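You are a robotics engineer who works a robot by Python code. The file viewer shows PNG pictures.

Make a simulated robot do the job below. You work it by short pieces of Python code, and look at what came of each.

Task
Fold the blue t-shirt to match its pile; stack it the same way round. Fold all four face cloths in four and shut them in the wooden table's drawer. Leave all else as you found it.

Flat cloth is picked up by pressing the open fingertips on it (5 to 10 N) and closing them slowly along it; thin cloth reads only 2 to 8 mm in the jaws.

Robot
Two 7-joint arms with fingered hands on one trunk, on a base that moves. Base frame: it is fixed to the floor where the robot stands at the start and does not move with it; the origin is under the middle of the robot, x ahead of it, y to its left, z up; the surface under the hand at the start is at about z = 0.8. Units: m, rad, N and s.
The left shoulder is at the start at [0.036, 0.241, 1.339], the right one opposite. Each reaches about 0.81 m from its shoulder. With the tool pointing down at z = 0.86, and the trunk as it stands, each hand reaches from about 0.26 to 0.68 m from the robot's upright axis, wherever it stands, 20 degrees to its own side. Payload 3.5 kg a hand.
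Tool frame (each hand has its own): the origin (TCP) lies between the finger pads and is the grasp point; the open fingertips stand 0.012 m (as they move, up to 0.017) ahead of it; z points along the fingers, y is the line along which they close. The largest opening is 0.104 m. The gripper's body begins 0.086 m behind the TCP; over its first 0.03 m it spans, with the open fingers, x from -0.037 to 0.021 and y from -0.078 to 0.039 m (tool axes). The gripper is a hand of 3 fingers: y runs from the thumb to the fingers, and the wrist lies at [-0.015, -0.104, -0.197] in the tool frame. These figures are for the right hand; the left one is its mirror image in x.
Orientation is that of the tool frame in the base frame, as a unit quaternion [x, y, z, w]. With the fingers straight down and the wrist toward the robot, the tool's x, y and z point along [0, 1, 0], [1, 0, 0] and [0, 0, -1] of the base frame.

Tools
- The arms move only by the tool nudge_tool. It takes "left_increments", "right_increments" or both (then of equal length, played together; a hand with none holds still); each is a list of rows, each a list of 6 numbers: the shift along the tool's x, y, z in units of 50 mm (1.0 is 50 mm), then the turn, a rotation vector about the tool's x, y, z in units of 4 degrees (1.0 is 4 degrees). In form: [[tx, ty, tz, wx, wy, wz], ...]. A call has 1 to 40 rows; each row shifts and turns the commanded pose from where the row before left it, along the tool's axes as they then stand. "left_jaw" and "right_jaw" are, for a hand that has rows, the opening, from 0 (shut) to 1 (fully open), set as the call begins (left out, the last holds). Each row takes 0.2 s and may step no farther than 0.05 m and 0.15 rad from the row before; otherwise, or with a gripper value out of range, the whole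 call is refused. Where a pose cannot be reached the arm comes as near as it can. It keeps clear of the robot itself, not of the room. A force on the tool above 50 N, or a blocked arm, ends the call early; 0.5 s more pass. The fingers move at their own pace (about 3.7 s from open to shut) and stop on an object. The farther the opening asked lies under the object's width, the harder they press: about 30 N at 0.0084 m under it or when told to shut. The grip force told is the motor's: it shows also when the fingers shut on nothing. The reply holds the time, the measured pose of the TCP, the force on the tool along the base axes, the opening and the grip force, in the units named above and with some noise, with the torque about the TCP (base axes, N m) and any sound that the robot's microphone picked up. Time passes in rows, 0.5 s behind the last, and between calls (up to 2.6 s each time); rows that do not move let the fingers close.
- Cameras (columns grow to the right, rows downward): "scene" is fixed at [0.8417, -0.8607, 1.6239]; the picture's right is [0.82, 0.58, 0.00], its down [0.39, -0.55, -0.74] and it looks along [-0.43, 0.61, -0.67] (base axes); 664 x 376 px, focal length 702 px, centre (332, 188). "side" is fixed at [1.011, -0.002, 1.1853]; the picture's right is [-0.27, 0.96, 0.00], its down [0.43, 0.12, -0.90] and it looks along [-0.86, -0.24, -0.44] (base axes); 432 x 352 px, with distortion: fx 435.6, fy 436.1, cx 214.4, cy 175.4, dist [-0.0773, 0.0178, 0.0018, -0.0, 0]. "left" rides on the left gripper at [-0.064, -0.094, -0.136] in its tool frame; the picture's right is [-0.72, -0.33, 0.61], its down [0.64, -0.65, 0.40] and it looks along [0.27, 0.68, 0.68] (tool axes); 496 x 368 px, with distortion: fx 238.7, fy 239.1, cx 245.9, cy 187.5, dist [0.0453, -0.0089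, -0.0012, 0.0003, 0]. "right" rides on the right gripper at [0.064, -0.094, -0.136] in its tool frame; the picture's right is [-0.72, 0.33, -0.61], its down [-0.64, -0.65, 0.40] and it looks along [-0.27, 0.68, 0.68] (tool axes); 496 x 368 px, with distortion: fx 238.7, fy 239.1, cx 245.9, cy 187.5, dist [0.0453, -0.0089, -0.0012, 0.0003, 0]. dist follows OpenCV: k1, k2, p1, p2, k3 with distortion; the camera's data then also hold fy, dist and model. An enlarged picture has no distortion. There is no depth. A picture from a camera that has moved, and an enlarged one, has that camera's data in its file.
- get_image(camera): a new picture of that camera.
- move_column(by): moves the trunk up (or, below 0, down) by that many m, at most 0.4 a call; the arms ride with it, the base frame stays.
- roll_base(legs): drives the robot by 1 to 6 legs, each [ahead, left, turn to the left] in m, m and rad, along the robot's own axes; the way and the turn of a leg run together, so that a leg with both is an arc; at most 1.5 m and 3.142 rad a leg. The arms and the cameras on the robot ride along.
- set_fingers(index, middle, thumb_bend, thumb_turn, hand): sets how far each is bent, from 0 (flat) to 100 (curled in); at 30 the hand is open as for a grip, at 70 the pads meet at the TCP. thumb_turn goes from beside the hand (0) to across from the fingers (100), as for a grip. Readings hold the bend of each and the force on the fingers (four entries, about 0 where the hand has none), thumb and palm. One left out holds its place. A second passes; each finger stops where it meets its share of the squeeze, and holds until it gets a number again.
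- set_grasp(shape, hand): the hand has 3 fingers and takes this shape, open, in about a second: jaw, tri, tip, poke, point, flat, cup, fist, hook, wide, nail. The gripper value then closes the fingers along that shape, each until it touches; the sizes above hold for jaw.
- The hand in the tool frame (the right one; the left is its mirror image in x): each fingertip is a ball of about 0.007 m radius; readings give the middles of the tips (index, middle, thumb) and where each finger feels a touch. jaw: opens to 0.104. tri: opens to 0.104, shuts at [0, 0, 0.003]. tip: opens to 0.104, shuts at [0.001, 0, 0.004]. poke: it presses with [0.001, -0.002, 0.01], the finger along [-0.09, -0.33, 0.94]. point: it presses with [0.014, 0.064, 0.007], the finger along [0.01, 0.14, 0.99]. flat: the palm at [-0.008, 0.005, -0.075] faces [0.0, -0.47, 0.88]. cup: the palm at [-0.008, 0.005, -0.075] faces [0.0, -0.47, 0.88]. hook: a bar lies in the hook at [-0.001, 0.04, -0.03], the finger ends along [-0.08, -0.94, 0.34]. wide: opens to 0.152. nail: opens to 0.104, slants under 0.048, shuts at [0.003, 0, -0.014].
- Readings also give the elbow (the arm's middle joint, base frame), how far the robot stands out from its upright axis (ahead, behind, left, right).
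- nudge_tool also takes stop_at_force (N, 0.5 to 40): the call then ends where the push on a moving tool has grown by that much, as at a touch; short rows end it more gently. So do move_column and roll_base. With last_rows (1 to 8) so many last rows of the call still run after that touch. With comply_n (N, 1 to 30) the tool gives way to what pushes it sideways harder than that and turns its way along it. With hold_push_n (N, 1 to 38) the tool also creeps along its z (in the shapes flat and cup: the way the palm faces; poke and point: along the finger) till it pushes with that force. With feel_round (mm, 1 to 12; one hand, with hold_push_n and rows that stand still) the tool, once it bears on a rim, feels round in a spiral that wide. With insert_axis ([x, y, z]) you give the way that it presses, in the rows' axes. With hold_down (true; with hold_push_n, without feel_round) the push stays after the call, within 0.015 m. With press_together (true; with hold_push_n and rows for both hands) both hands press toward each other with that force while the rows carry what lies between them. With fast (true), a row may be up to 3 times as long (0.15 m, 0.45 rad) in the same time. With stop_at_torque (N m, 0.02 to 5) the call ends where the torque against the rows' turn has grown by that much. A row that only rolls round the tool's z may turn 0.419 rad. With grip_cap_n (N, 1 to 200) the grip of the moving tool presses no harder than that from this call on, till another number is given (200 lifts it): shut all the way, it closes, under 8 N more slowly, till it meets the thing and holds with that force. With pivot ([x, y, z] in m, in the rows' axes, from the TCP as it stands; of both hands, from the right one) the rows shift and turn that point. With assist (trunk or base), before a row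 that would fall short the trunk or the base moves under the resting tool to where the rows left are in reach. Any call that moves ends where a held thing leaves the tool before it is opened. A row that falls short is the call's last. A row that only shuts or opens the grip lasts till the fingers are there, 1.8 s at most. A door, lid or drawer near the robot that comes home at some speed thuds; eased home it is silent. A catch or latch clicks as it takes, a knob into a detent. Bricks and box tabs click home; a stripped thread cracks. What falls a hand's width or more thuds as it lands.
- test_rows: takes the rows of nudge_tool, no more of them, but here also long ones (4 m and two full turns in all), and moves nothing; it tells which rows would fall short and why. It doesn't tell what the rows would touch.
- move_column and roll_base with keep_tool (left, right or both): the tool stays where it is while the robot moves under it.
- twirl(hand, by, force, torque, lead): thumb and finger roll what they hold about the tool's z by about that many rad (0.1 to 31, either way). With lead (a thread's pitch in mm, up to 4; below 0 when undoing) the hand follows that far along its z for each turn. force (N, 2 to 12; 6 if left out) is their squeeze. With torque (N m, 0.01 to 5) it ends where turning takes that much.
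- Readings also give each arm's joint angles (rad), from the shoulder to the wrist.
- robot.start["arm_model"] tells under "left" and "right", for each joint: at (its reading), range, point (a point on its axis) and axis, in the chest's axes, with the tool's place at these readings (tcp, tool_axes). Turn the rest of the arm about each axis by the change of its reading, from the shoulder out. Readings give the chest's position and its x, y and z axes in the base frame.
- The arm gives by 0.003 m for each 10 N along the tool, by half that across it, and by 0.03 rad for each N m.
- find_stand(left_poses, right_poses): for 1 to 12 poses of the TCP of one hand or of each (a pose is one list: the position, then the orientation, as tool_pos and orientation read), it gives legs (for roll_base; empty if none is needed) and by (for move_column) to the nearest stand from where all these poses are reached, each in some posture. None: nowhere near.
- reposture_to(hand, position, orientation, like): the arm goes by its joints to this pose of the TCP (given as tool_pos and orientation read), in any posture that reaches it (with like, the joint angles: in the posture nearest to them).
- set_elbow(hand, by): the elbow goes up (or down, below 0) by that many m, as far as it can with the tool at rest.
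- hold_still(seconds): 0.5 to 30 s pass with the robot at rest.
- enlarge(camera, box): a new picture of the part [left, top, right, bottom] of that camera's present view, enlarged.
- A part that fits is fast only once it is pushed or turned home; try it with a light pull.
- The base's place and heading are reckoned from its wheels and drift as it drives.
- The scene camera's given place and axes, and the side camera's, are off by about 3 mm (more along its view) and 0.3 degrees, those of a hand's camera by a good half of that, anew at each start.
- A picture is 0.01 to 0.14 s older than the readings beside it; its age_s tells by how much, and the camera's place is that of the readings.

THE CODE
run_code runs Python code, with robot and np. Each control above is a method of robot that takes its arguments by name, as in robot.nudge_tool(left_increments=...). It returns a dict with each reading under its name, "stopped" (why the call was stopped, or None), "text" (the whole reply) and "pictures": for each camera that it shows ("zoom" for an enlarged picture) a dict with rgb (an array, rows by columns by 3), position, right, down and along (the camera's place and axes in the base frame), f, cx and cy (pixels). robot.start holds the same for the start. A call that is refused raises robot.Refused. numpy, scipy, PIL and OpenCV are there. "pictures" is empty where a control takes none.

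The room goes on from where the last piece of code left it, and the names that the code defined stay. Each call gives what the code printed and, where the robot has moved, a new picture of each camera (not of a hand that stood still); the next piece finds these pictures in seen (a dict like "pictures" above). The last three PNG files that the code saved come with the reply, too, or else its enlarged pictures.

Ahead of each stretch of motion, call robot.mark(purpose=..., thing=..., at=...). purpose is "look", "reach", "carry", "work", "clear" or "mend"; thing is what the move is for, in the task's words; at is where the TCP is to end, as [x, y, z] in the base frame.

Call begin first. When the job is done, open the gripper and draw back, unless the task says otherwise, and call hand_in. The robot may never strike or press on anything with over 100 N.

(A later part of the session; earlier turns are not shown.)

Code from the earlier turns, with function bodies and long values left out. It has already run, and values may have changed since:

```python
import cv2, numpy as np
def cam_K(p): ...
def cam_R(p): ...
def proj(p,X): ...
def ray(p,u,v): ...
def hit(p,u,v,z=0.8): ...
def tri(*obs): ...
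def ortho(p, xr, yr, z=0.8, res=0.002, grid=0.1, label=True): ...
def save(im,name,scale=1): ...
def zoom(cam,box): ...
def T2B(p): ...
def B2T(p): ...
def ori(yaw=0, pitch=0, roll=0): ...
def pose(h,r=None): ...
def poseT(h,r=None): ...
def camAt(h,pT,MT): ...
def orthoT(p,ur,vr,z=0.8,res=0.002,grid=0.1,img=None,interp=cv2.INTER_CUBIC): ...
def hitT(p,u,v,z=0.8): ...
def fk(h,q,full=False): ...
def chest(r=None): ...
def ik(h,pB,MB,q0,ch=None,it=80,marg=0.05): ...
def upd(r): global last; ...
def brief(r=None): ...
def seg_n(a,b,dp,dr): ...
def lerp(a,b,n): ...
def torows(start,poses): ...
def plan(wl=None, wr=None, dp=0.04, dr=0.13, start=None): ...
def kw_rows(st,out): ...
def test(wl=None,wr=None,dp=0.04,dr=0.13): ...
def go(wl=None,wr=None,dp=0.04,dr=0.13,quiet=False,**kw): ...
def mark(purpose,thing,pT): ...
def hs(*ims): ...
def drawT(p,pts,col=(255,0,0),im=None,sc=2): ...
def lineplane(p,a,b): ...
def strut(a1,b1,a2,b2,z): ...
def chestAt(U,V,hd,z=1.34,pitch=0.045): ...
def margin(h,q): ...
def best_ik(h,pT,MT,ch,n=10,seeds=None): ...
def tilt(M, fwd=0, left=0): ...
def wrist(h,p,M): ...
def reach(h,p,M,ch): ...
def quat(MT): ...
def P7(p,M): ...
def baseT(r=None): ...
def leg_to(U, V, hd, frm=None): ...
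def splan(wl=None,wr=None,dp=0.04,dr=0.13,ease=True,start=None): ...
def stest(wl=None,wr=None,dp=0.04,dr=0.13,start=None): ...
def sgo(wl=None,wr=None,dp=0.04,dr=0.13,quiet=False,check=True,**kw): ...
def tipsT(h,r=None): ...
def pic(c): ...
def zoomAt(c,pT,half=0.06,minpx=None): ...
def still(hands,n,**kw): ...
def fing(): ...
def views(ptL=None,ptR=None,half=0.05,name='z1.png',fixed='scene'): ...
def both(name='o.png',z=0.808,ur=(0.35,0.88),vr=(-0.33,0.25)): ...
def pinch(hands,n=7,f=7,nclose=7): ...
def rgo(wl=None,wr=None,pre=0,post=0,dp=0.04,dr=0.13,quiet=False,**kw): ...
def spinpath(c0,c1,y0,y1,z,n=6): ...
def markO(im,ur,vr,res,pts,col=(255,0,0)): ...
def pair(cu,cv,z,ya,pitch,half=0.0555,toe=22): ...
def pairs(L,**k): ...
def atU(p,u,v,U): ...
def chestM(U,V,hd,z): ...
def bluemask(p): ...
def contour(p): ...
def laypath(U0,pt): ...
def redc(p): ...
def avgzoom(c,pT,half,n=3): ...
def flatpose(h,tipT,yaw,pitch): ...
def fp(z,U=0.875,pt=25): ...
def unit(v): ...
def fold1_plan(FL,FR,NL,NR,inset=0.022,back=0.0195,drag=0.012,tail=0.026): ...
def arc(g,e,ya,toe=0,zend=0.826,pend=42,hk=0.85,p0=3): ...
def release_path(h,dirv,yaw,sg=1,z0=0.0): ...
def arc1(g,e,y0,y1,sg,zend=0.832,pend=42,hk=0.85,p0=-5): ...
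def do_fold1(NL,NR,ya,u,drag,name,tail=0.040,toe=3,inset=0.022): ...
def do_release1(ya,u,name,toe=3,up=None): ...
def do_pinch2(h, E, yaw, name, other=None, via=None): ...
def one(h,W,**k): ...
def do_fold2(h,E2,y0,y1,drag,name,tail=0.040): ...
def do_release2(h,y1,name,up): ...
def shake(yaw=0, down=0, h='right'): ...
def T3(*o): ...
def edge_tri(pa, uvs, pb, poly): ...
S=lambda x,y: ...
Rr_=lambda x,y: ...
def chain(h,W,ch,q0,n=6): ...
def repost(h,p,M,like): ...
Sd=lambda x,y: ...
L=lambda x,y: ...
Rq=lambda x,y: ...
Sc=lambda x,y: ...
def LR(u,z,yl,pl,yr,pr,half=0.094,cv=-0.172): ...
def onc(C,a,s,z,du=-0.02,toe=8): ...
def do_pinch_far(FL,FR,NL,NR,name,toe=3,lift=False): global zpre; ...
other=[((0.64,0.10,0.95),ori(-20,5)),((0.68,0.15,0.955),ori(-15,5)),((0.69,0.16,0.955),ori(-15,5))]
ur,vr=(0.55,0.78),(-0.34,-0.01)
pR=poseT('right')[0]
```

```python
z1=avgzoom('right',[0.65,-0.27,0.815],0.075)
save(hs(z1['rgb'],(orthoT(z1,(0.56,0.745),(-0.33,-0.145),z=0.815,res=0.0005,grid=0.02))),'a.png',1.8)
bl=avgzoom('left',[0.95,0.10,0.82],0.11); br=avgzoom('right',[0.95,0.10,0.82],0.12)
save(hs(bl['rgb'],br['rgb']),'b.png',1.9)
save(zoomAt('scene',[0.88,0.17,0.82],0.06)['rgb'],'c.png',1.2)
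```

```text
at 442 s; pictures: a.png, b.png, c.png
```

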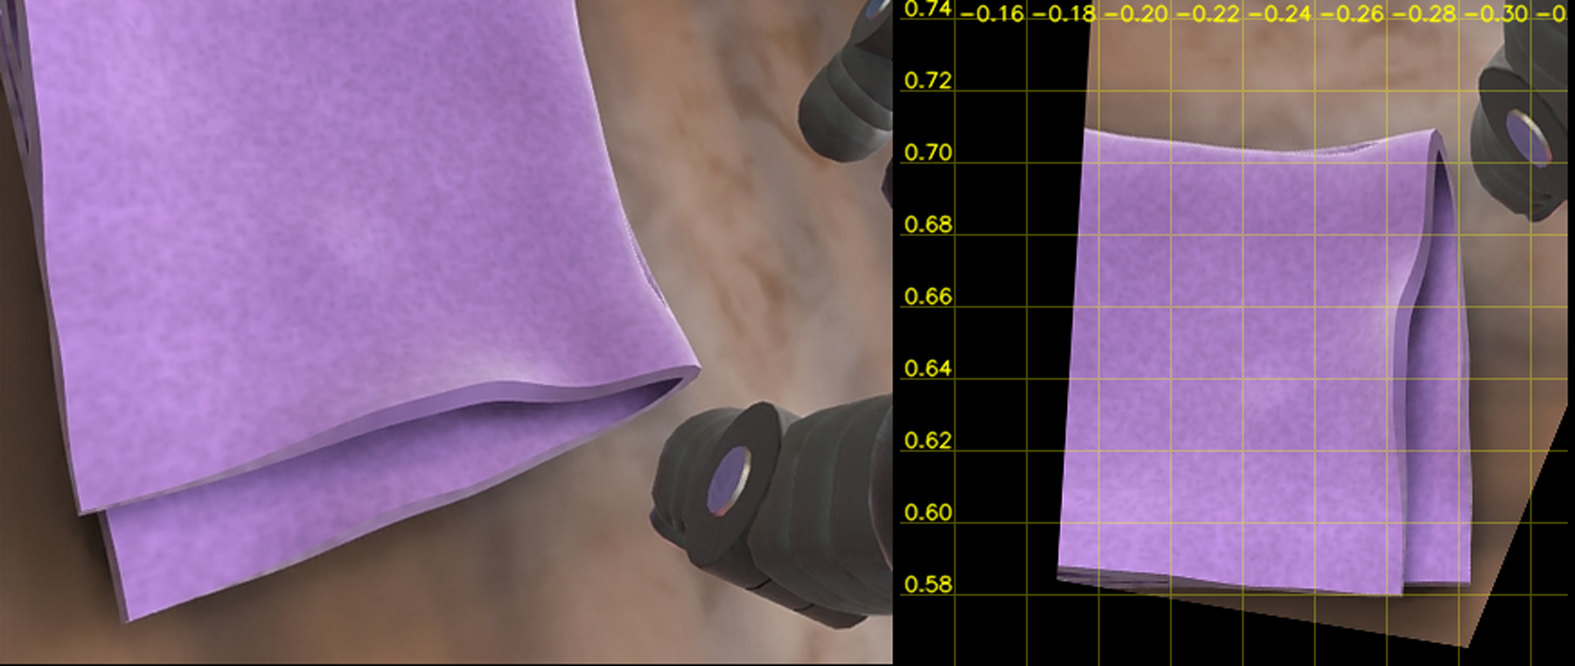

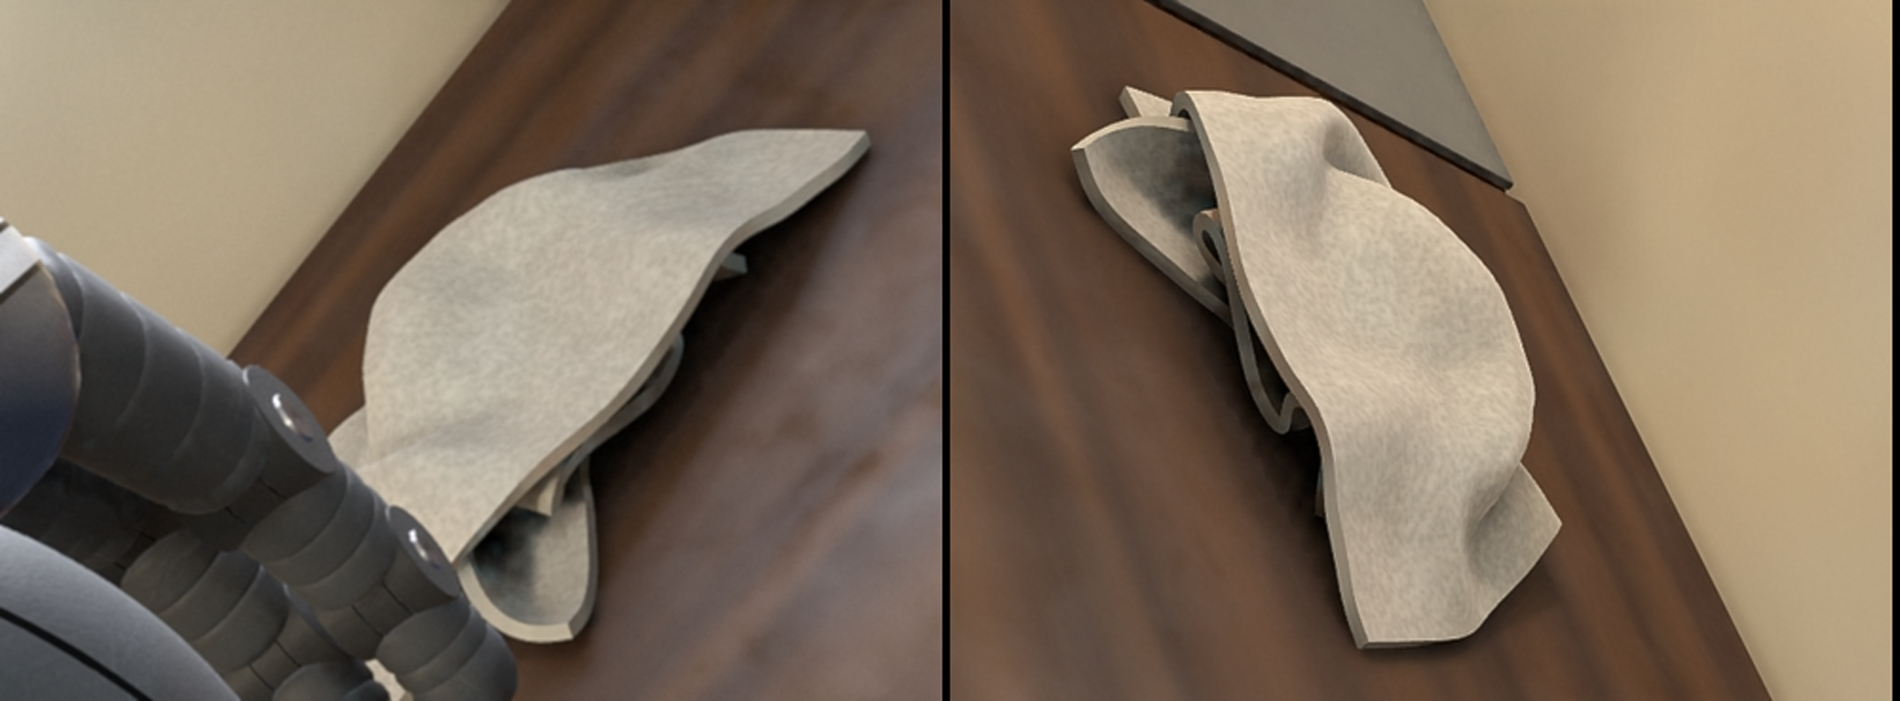

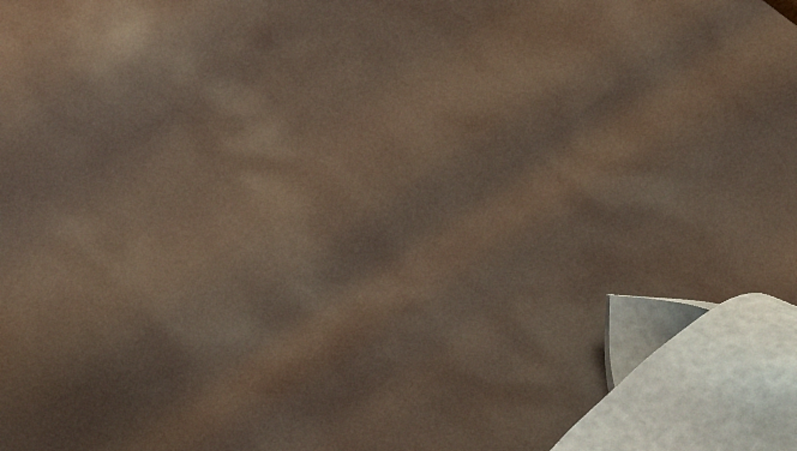

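```python
leg=leg_to(0.168,0.03,0); print(leg)
mark('reach','the beige cloth',(0.635,-0.10,0.95))
r=upd(robot.roll_base(legs=[leg],keep_tool='left')); brief(); print(baseT())
WL=[((0.79,0.235,0.93),ori(-32,15))]; WR=[((0.78,-0.03,0.93),ori(22,15))]
stest(WL,WR,dp=0.03)
```

```text
[0.005, 0.2018, -0.0018]
t=446.6 stop=None base=[0.1635, -0.0262, -0.352] chest=[0.2124, -0.0439, 1.1937]
 left T=[0.6889 0.1612 0.9549] ypr=[-15.2  -5.2  -0.1] F=[0.3, 0.3, -0.2] w=0.0353 g=0.0 q=[1.707, 0.777, -1.74, 2.053, 0.791, -1.093, 1.246]
 right T=[ 0.6337 -0.0976  0.9499] ypr=[40.1 -5.  -0.3] F=[0.9, -0.1, -0.3] w=0.0386 g=0.1 q=[1.288, 0.93, -1.274, 2.175, 0.958, -1.035, 0.579]
(np.float64(0.1625457942156281), np.float64(0.03158409065986685), np.float64(-0.0681143886049736))
6 rows: ['every row is in reach']
at 447 s; pictures: scene, right, side
```

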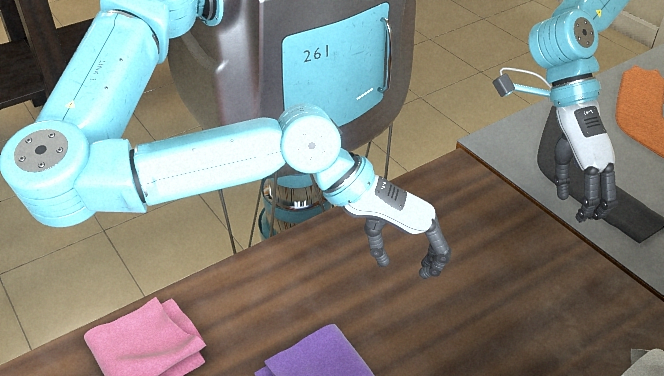

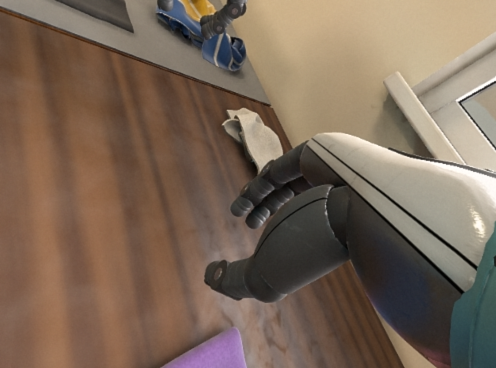

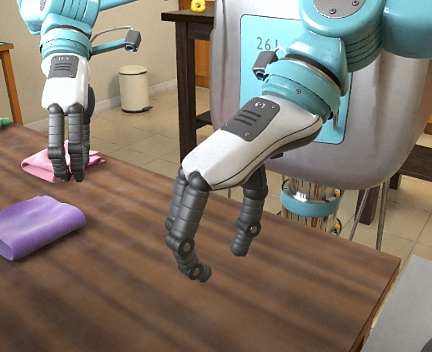

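```python
WL=[((0.80,0.255,0.925),ori(-20,12))]; WR=[((0.72,-0.08,0.94),ori(25,8)),((0.795,-0.06,0.925),ori(12,12))]
WL=[((0.75,0.21,0.94),ori(-18,8))]+WL
rgo(WL,WR,dp=0.035,left_jaw=0.27,right_jaw=0.27)
bl=avgzoom('left',[0.91,0.17,0.82],0.065); br=avgzoom('right',[0.91,0.17,0.82],0.065); br2=avgzoom('right',[0.91,0.04,0.82],0.065)
save(bl['rgb'],'a.png',2.4); save(br['rgb'],'b.png',2.4); save(br2['rgb'],'c.png',2.4)
```

```text
t=448.3 stop=None base=[0.1634, -0.0263, -0.352] chest=[0.2121, -0.0444, 1.1928]
 left T=[0.8004 0.2549 0.9256] ypr=[-20.  -11.7   0.1] F=[-0.7, -0.6, -0.7] w=0.0272 g=0.1 q=[1.66, 0.845, -1.805, 1.581, 0.963, -0.567, 0.766]
 right T=[ 0.795  -0.0606  0.9252] ypr=[ 12.2 -12.    0.2] F=[1.3, -0.3, -0.1] w=0.0270 g=0.0 q=[1.276, 0.497, -1.265, 1.595, 0.532, -1.091, 0.949]
at 448 s; pictures: scene, right, left, side, a.png, b.png, c.png
```

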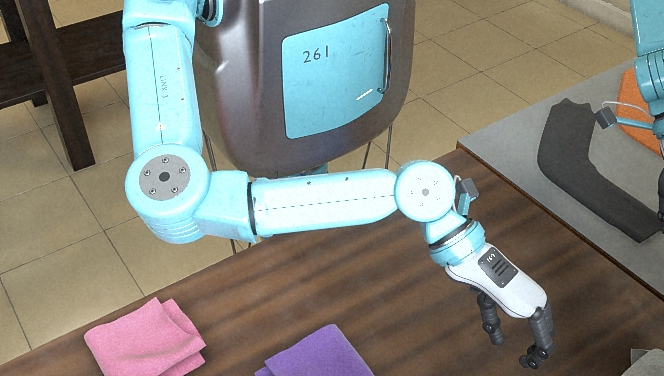

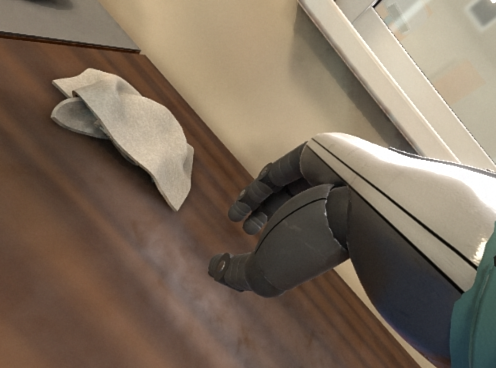

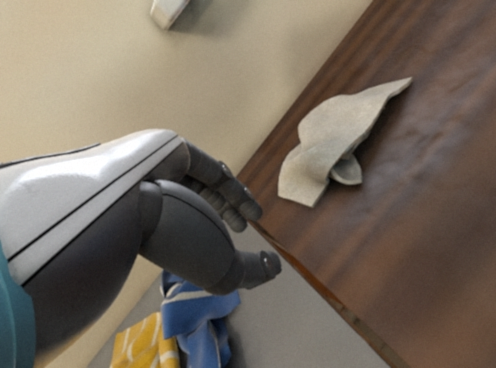

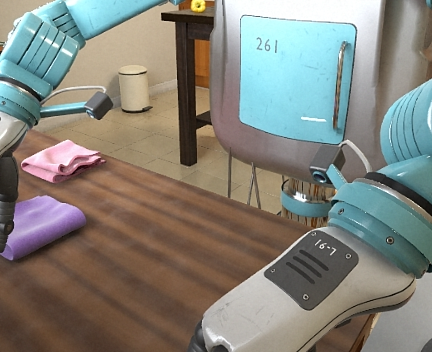

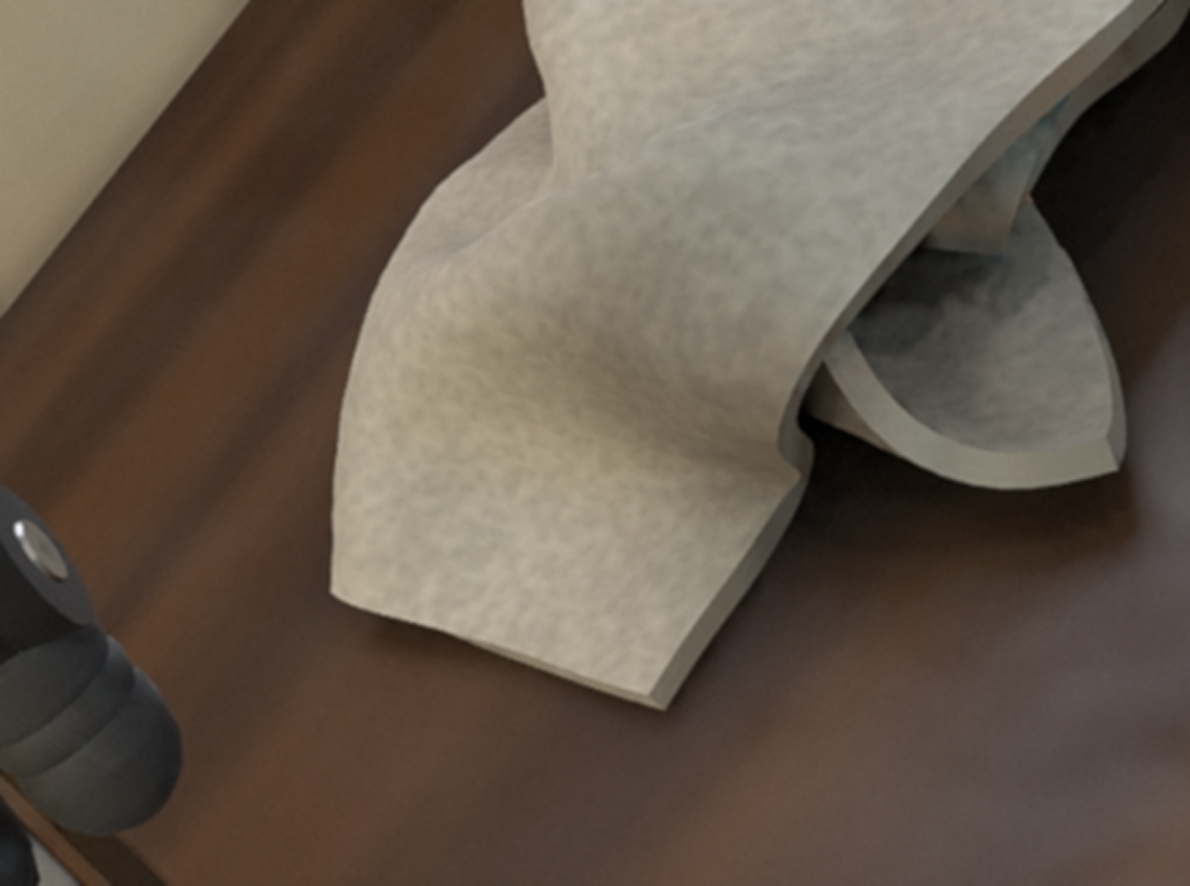

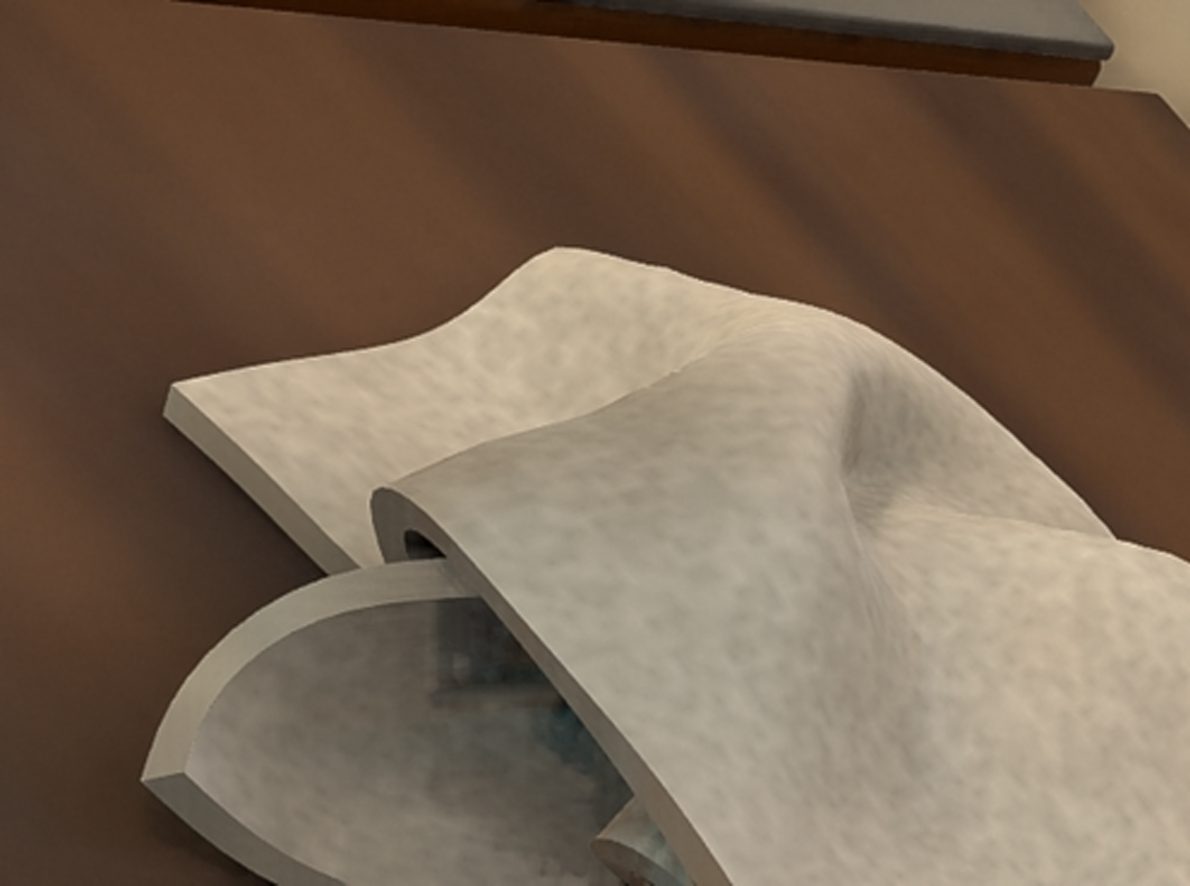

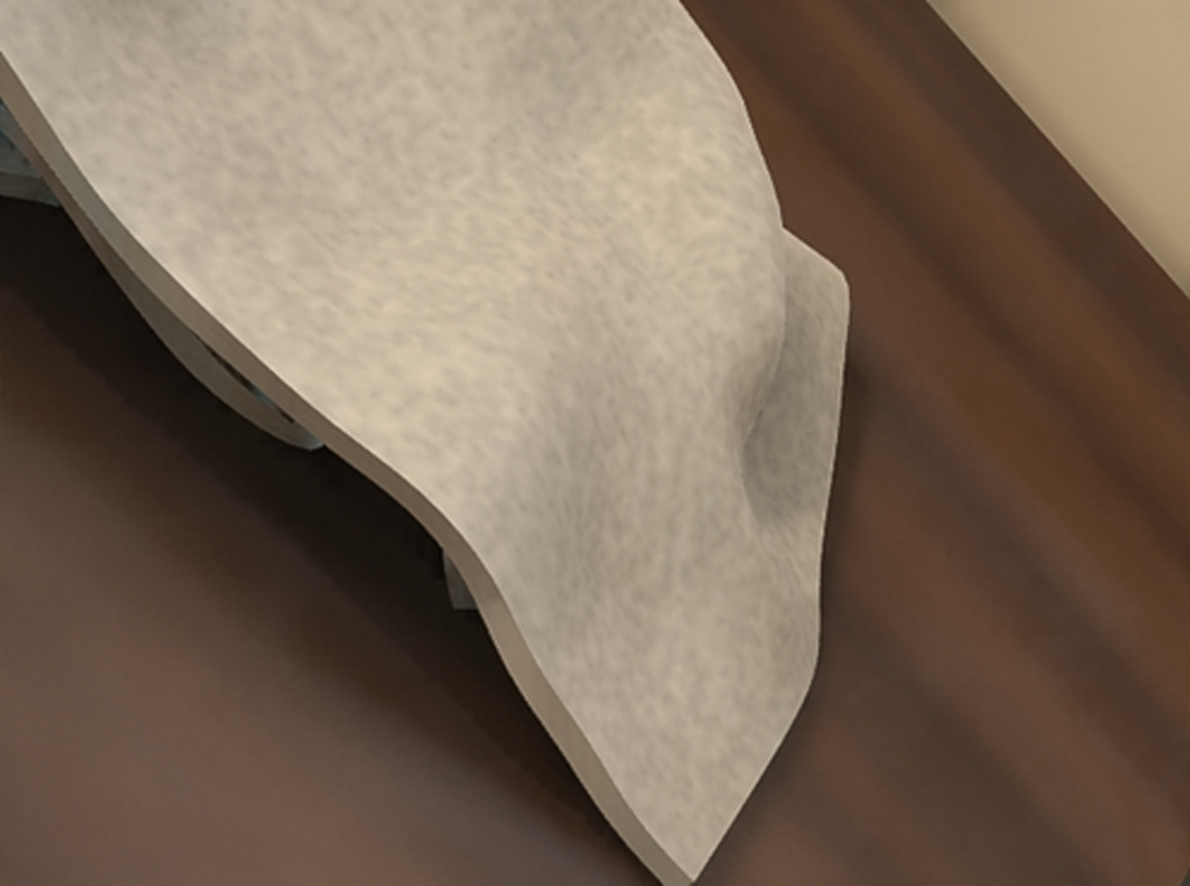

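```python
k=lambda p,x,y:(p,(x+0.5)/2.4-0.5,(y+0.5)/2.4-0.5)
print('C2',T3(k(bl,651,695),k(br,172,385)),hitT(*k(bl,651,695),0.8045))
print('C2 side end',T3(k(bl,333,595),k(br,556,247)))
print('C2 near edge',hitT(*k(bl,795,475),0.805),hitT(*k(br,375,560),0.805))
print('low corner',T3(k(bl,1108,437),k(br,186,773)))
bl2=avgzoom('left',[0.90,0.02,0.82],0.065)
print('C1',hitT(*k(br2,695,880),0.8045),'side',hitT(*k(br2,815,670),0.806),'near',hitT(*k(br2,540,660),0.808))
ur,vr=(0.84,1.0),(-0.05,0.26)
save(np.vstack([orthoT(bl,ur,vr,z=0.805,res=0.0003,grid=0.02),orthoT(br2,ur,vr,z=0.805,res=0.0003,grid=0.02)]),'o.png')
save(bl2['rgb'],'a.png',2.4)
```

```text
C2 (array([0.8864, 0.1957, 0.804 ]), 0.0013) [0.88765982 0.1956361  0.8045    ]
C2 side end (array([0.9419, 0.208 , 0.8124]), 0.0024)
C2 near edge [0.89054194 0.1589161  0.805     ] [0.8876946  0.16882184 0.805     ]
low corner (array([0.8464, 0.142 , 0.8111]), 0.001)
C1 [ 0.8844131  -0.01467385  0.8045    ] side [ 0.92856983 -0.00234467  0.806     ] near [0.88781532 0.02055924 0.808     ]
at 448 s; pictures: o.png, a.png
```

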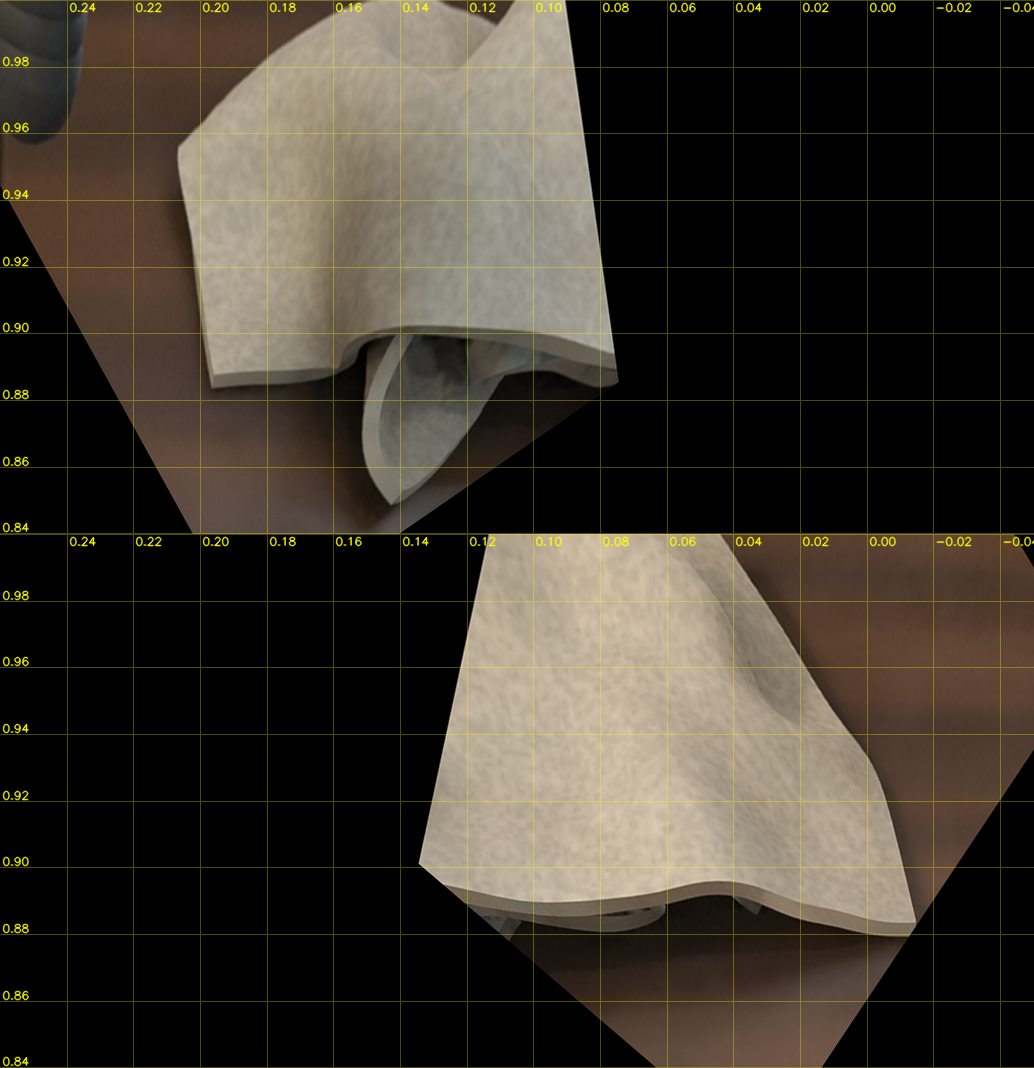

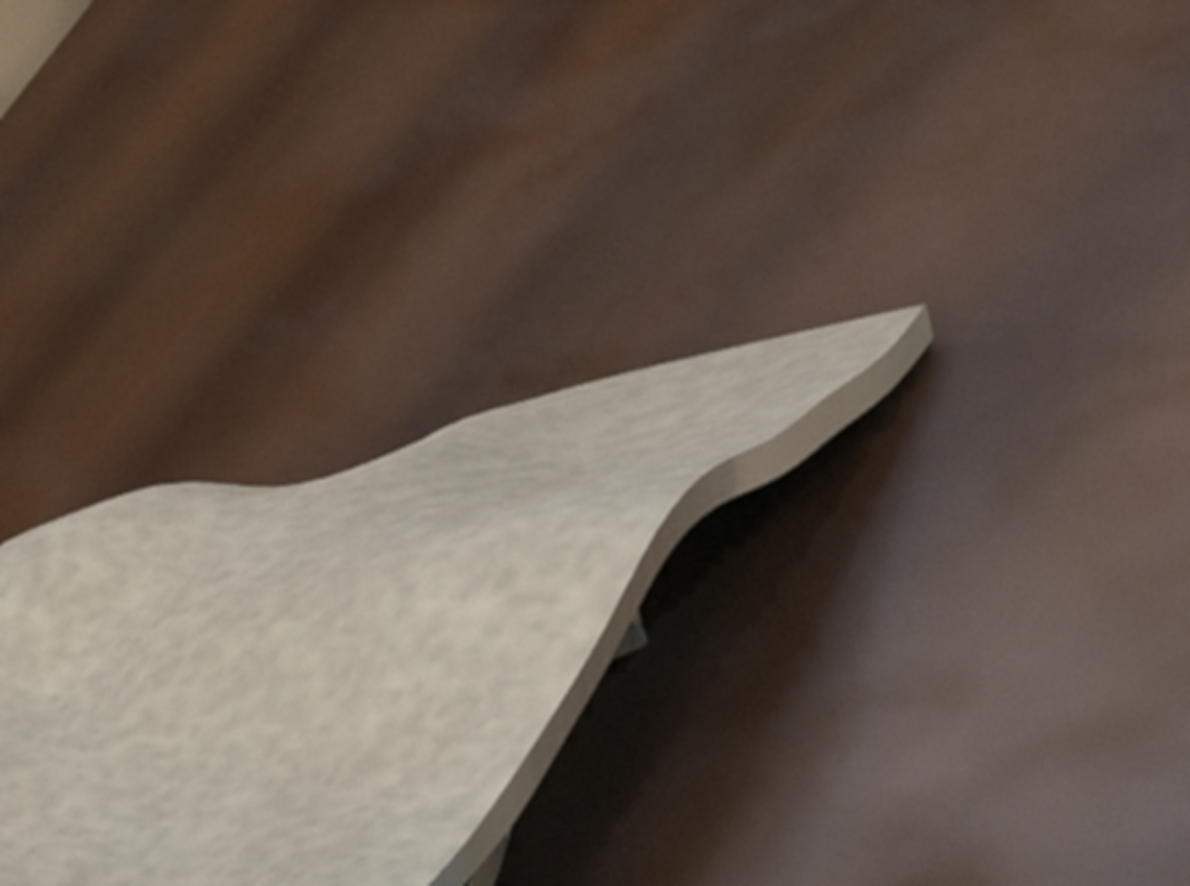

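```python
GL=(0.902,0.176); GR=(0.899,0.009); ML=ori(-8,6); MR=ori(8,6)
U0,V0,h0=baseT()
for z in (1.193,1.12,1.07,1.02,0.97):
    ch=chestM(U0,V0,h0,z); print(z,round(reach('left',(*GL,0.806),ML,ch),3),round(reach('right',(*GR,0.806),MR,ch),3),B2T(ch[0]).round(3))
print(robot.test_rows(**kw_rows(*splan([((*GL,0.86),ML),((*GL,0.806),ML)],[((*GR,0.86),MR),((*GR,0.806),MR)])))['text'])
cp,cM=chest()
for n,a_,b_ in [('panel low-left',(286,138),(241,125)),('panel low-right',(382,104),(345,143)),('handle low',(383,93),(336,124))]:
    X,e=T3((seen['scene'],*a_),(seen['side'],*b_)); print(n,X,e,'chest axes',(cM.T@(T2B(X)-cp)).round(3))
save(hs(zoom('scene',[180,0,480,260])['rgb'],zoom('side',[180,0,432,260])['rgb']),'a.png',1.5)
```

```text
1.193 0.594 0.617 [0.205 0.031 1.193]
1.12 0.562 0.586 [0.217 0.031 1.12 ]
1.07 0.545 0.57 [0.225 0.031 1.07 ]
1.02 0.532 0.558 [0.233 0.031 1.02 ]
0.97 0.524 0.55 [0.242 0.031 0.97 ]
right hand would fall short: row 5, 6, 7 (row 5: the arm is stretched; short by 0.017 m and 0.017 rad; the last pose is in reach with the trunk moved by -0.15 m; with assist the robot looks for a place from which the rows are in reach)
left fingertips at the last pose, as now bent (base frame): [[0.923, -0.161, 0.805], [0.931, -0.146, 0.805], [0.888, -0.135, 0.801]]
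right fingertips at the last pose, as now bent (base frame): [[0.869, -0.3, 0.804], [0.866, -0.316, 0.805], [0.826, -0.297, 0.801]]
panel low-left [ 0.2972 -0.063   0.9131] 0.0028 chest axes [ 0.121 -0.094 -0.266]
panel low-right [0.3011 0.133  0.9165] 0.0071 chest axes [ 0.124  0.102 -0.262]
handle low [0.3173 0.1205 0.952 ] 0.0058 chest axes [ 0.135  0.089 -0.224]
at 448 s; pictures: scene, side, a.png
```

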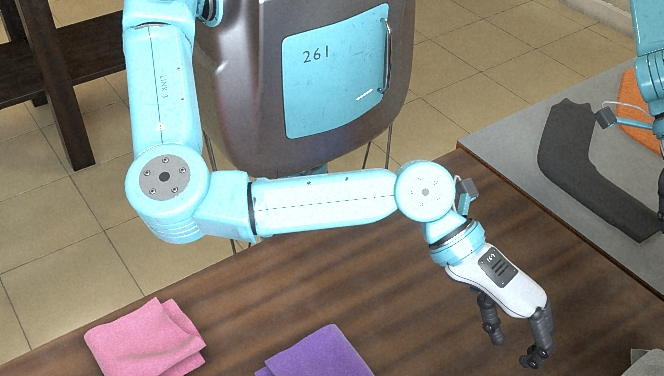

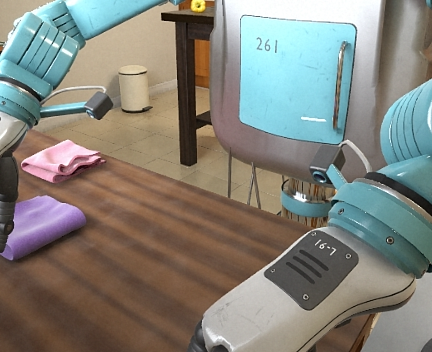

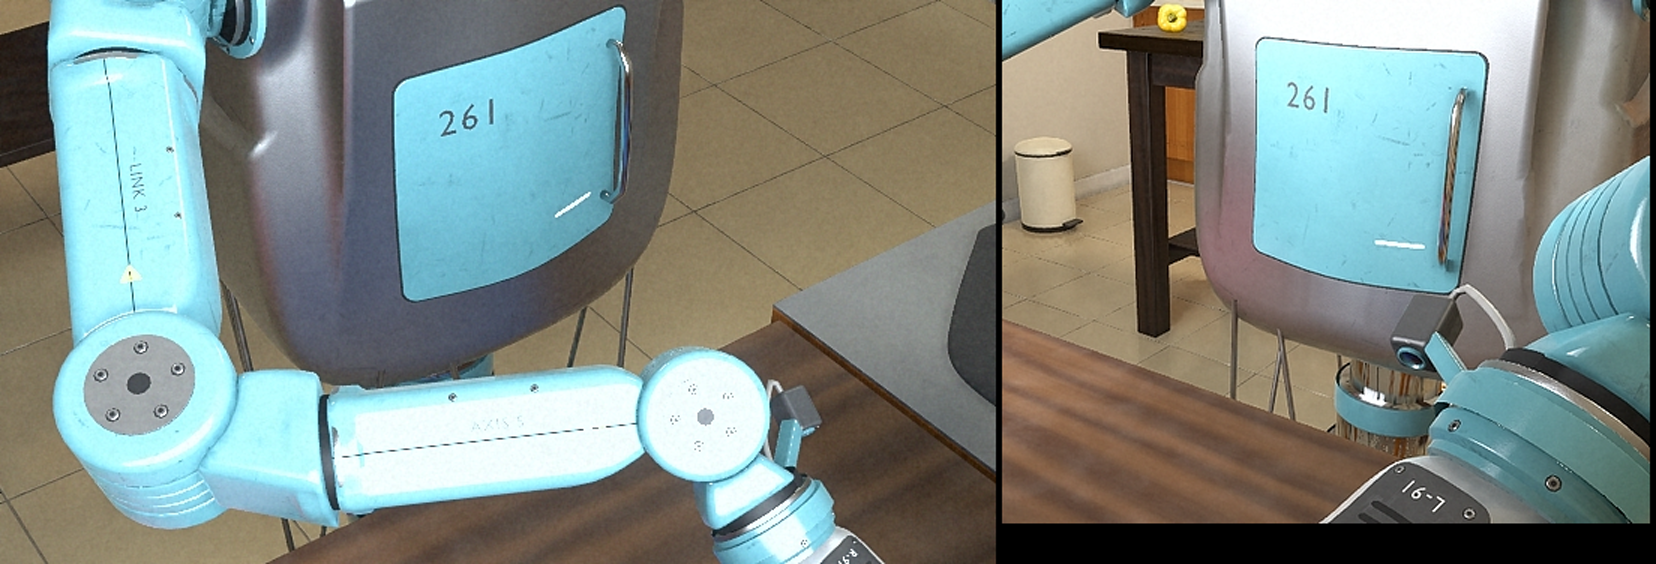

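```python
mark('reach','the beige cloth, near corners',(*GL,0.815))
r=upd(robot.move_column(by=-0.13,keep_tool='both')); brief()
WL=[((GL[0]-0.03,GL[1]+0.015,0.885),ori(-12,8)),((*GL,0.85),ML),((*GL,0.822),ML)]
WR=[((GR[0]-0.03,GR[1]-0.015,0.885),ori(10,8)),((*GR,0.85),MR),((*GR,0.822),MR)]
stest(WL+[((*GL,0.804),ML)],WR+[((*GR,0.804),MR)],dp=0.03)
if stest(WL,WR,dp=0.03):
    rgo(WL,WR,dp=0.028)
    print(tipsT('left'),tipsT('right'))
    save(hs(zoomAt('left',(*GL,0.81),0.04)['rgb'],zoomAt('right',(*GR,0.81),0.04)['rgb']),'a.png',1.6)
```

```text
t=450.8 stop=None base=[0.1634, -0.0263, -0.352] chest=[0.2555, -0.0602, 1.0656]
 left T=[0.7995 0.2549 0.9264] ypr=[-20.  -12.2   0.1] F=[-0.3, 0.4, -0.4] w=0.0272 g=0.1 q=[2.019, 0.998, -1.681, 1.857, 1.168, -0.859, 0.696]
 right T=[ 0.7948 -0.0605  0.9265] ypr=[ 12.2 -12.4   0.2] F=[1.1, -0.1, -0.2] w=0.0270 g=0.1 q=[1.576, 0.546, -1.114, 1.861, 0.724, -1.433, 0.939]
8 rows: ['every row is in reach']
7 rows: ['every row is in reach']
t=452.9 stop=None base=[0.1634, -0.0263, -0.352] chest=[0.2566, -0.0607, 1.0631]
 left T=[0.9019 0.1755 0.8211] ypr=[-8.  -5.7 -0.2] F=[0.2, -0.1, 0.0] w=0.0272 g=0.1 q=[1.834, 0.457, -1.735, 1.23, 1.061, -0.85, 0.887]
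 right T=[0.8985 0.0086 0.8204] ypr=[ 7.7 -5.8 -0.1] F=[0.8, -0.4, 0.3] w=0.0270 g=0.1 q=[1.553, 0.099, -1.194, 1.03, 0.634, -1.145, 0.787]
[[0.92198267 0.16675052 0.81912414]
 [0.9247068  0.18383682 0.81888435]
 [0.88074526 0.17839121 0.81553807]] [[9.18278912e-01 1.74344328e-02 8.18282411e-01]
 [9.21022296e-01 3.47952471e-04 8.18155778e-01]
 [8.76744171e-01 5.42910956e-03 8.15858064e-01]]
at 453 s; pictures: scene, right, left, side, a.png
```

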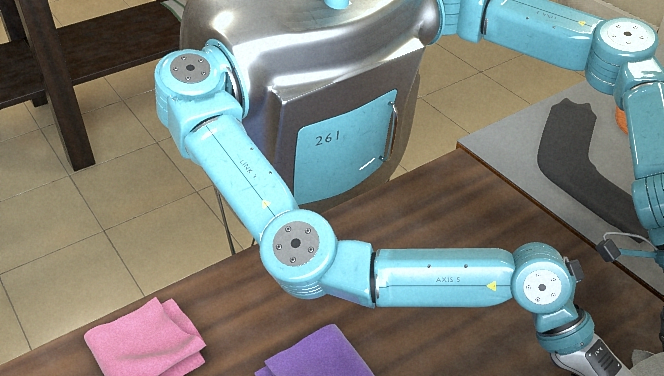

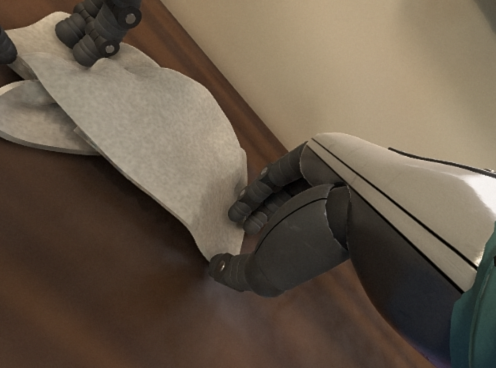

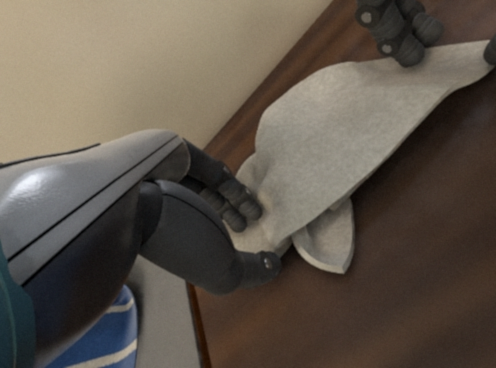

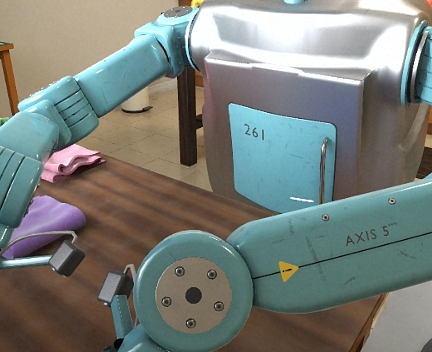

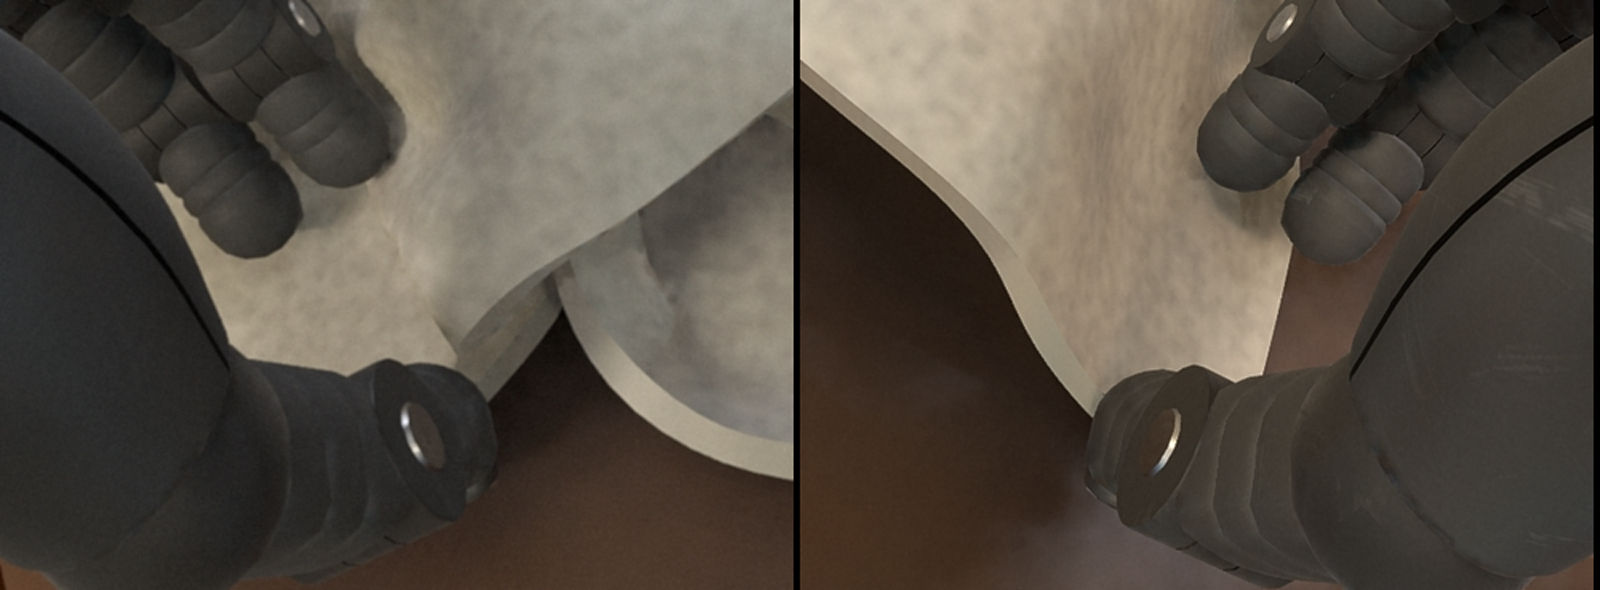

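```python
cp,cM=chest(); print(B2T(cp),np.degrees(np.arcsin(-cM[2,0])),[B2T(cp+cM@np.array([0.14,0.09,z])).round(3) for z in (-0.1,-0.2,-0.27)])
mark('work','pinch the beige cloth',(*GL,0.812))
pinch(('left','right'),n=7,f=7,nclose=7)
save(hs(zoomAt('left',(*GL,0.81),0.04)['rgb'],zoomAt('right',(*GR,0.81),0.04)['rgb']),'a.png',1.6)
```

```text
[0.26183173 0.03118006 1.0631    ] 15.628566484318371 [array([0.37 , 0.121, 0.929]), array([0.343, 0.121, 0.833]), array([0.324, 0.121, 0.765])]
press z {'left': np.float64(0.8147), 'right': np.float64(0.8143)}
t=457.8 stop=None base=[0.1634, -0.0263, -0.352] chest=[0.2553, -0.0603, 1.0633]
 left T=[0.9022 0.1745 0.8145] ypr=[-8.1 -6.1 -0.3] F=[-1.7, 0.8, 7.4] w=0.0006 g=30.0 q=[1.815, 0.454, -1.733, 1.222, 1.04, -0.834, 0.894]
 right T=[0.8996 0.0079 0.8142] ypr=[ 7.7 -6.1 -0.1] F=[-0.5, -1.4, 7.0] w=0.0000 g=30.2 q=[1.541, 0.094, -1.194, 1.012, 0.621, -1.124, 0.785]
   left bend [70.0, 73.0, 75.0, 100.0] ff [0.0, 0.0, 0.0, 0.0, 0.0, 0.1] tips [[0.9105, 0.17, 0.8134], [0.8999, 0.1856, 0.8125], [0.902, 0.1735, 0.8142]]
   right bend [68.0, 72.0, 70.0, 100.0] ff [0.0, 0.1, 0.0, 0.0, 0.0, 0.0] tips [[0.9036, 0.0145, 0.8105], [0.8999, -0.0025, 0.8127], [0.891, 0.0069, 0.8091]]
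at 458 s; pictures: scene, right, left, side, a.png
```

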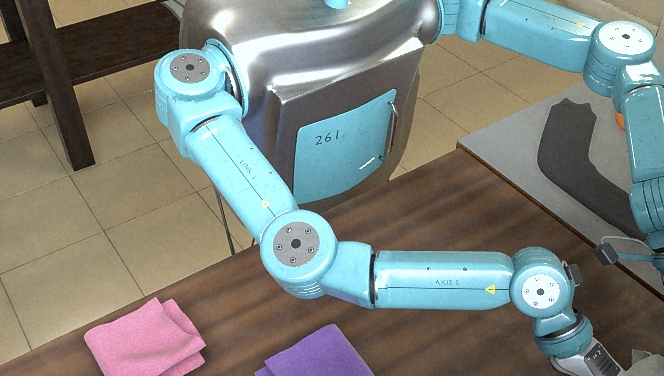

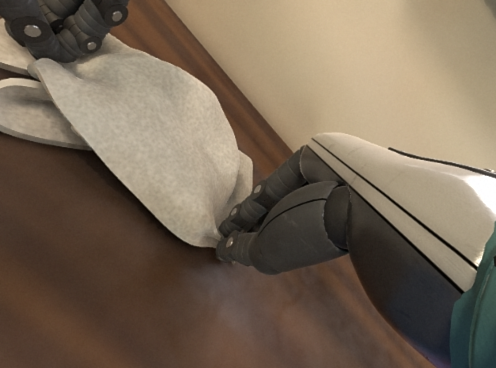

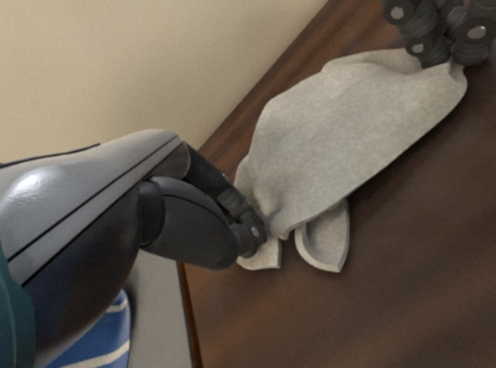

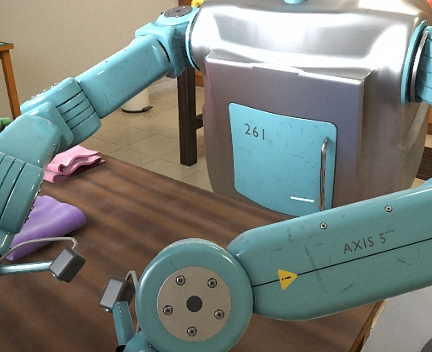

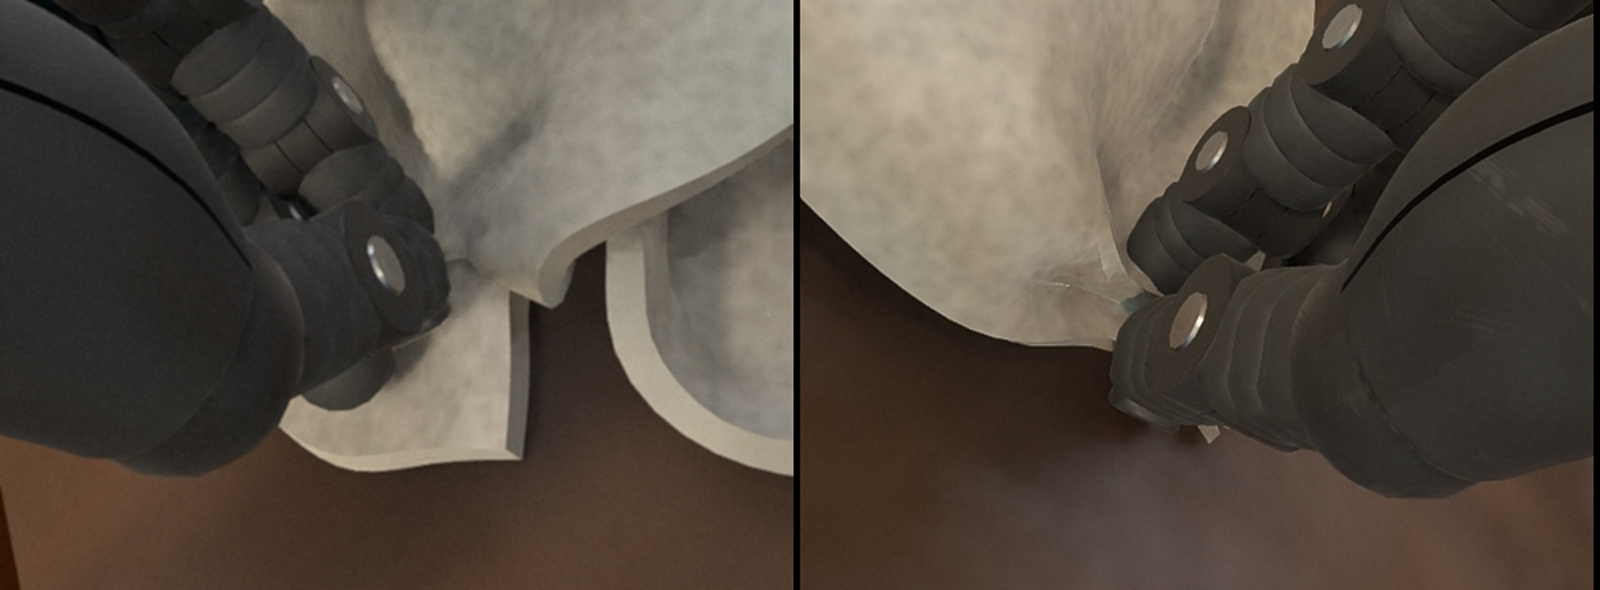

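```python
zl=zoomAt('left',(*GL,0.81),0.04)
for x,y in [(507,447),(508,370),(511,295),(370,455),(290,420)]: print(hitT(zl,x/1.6,y/1.6,0.8045).round(4))
save(orthoT(pic('left'),(0.83,0.97),(0.10,0.24),z=0.8045,res=0.00025,grid=0.02),'o.png')
save(zoomAt('right',(0.89,0.17,0.81),0.05)['rgb'],'a.png',2)
```

```text
[0.8774 0.1758 0.8045]
[0.8853 0.1704 0.8045]
[0.8933 0.1646 0.8045]
[0.8907 0.1926 0.8045]
[0.9046 0.2013 0.8045]
at 458 s; pictures: o.png, a.png
```

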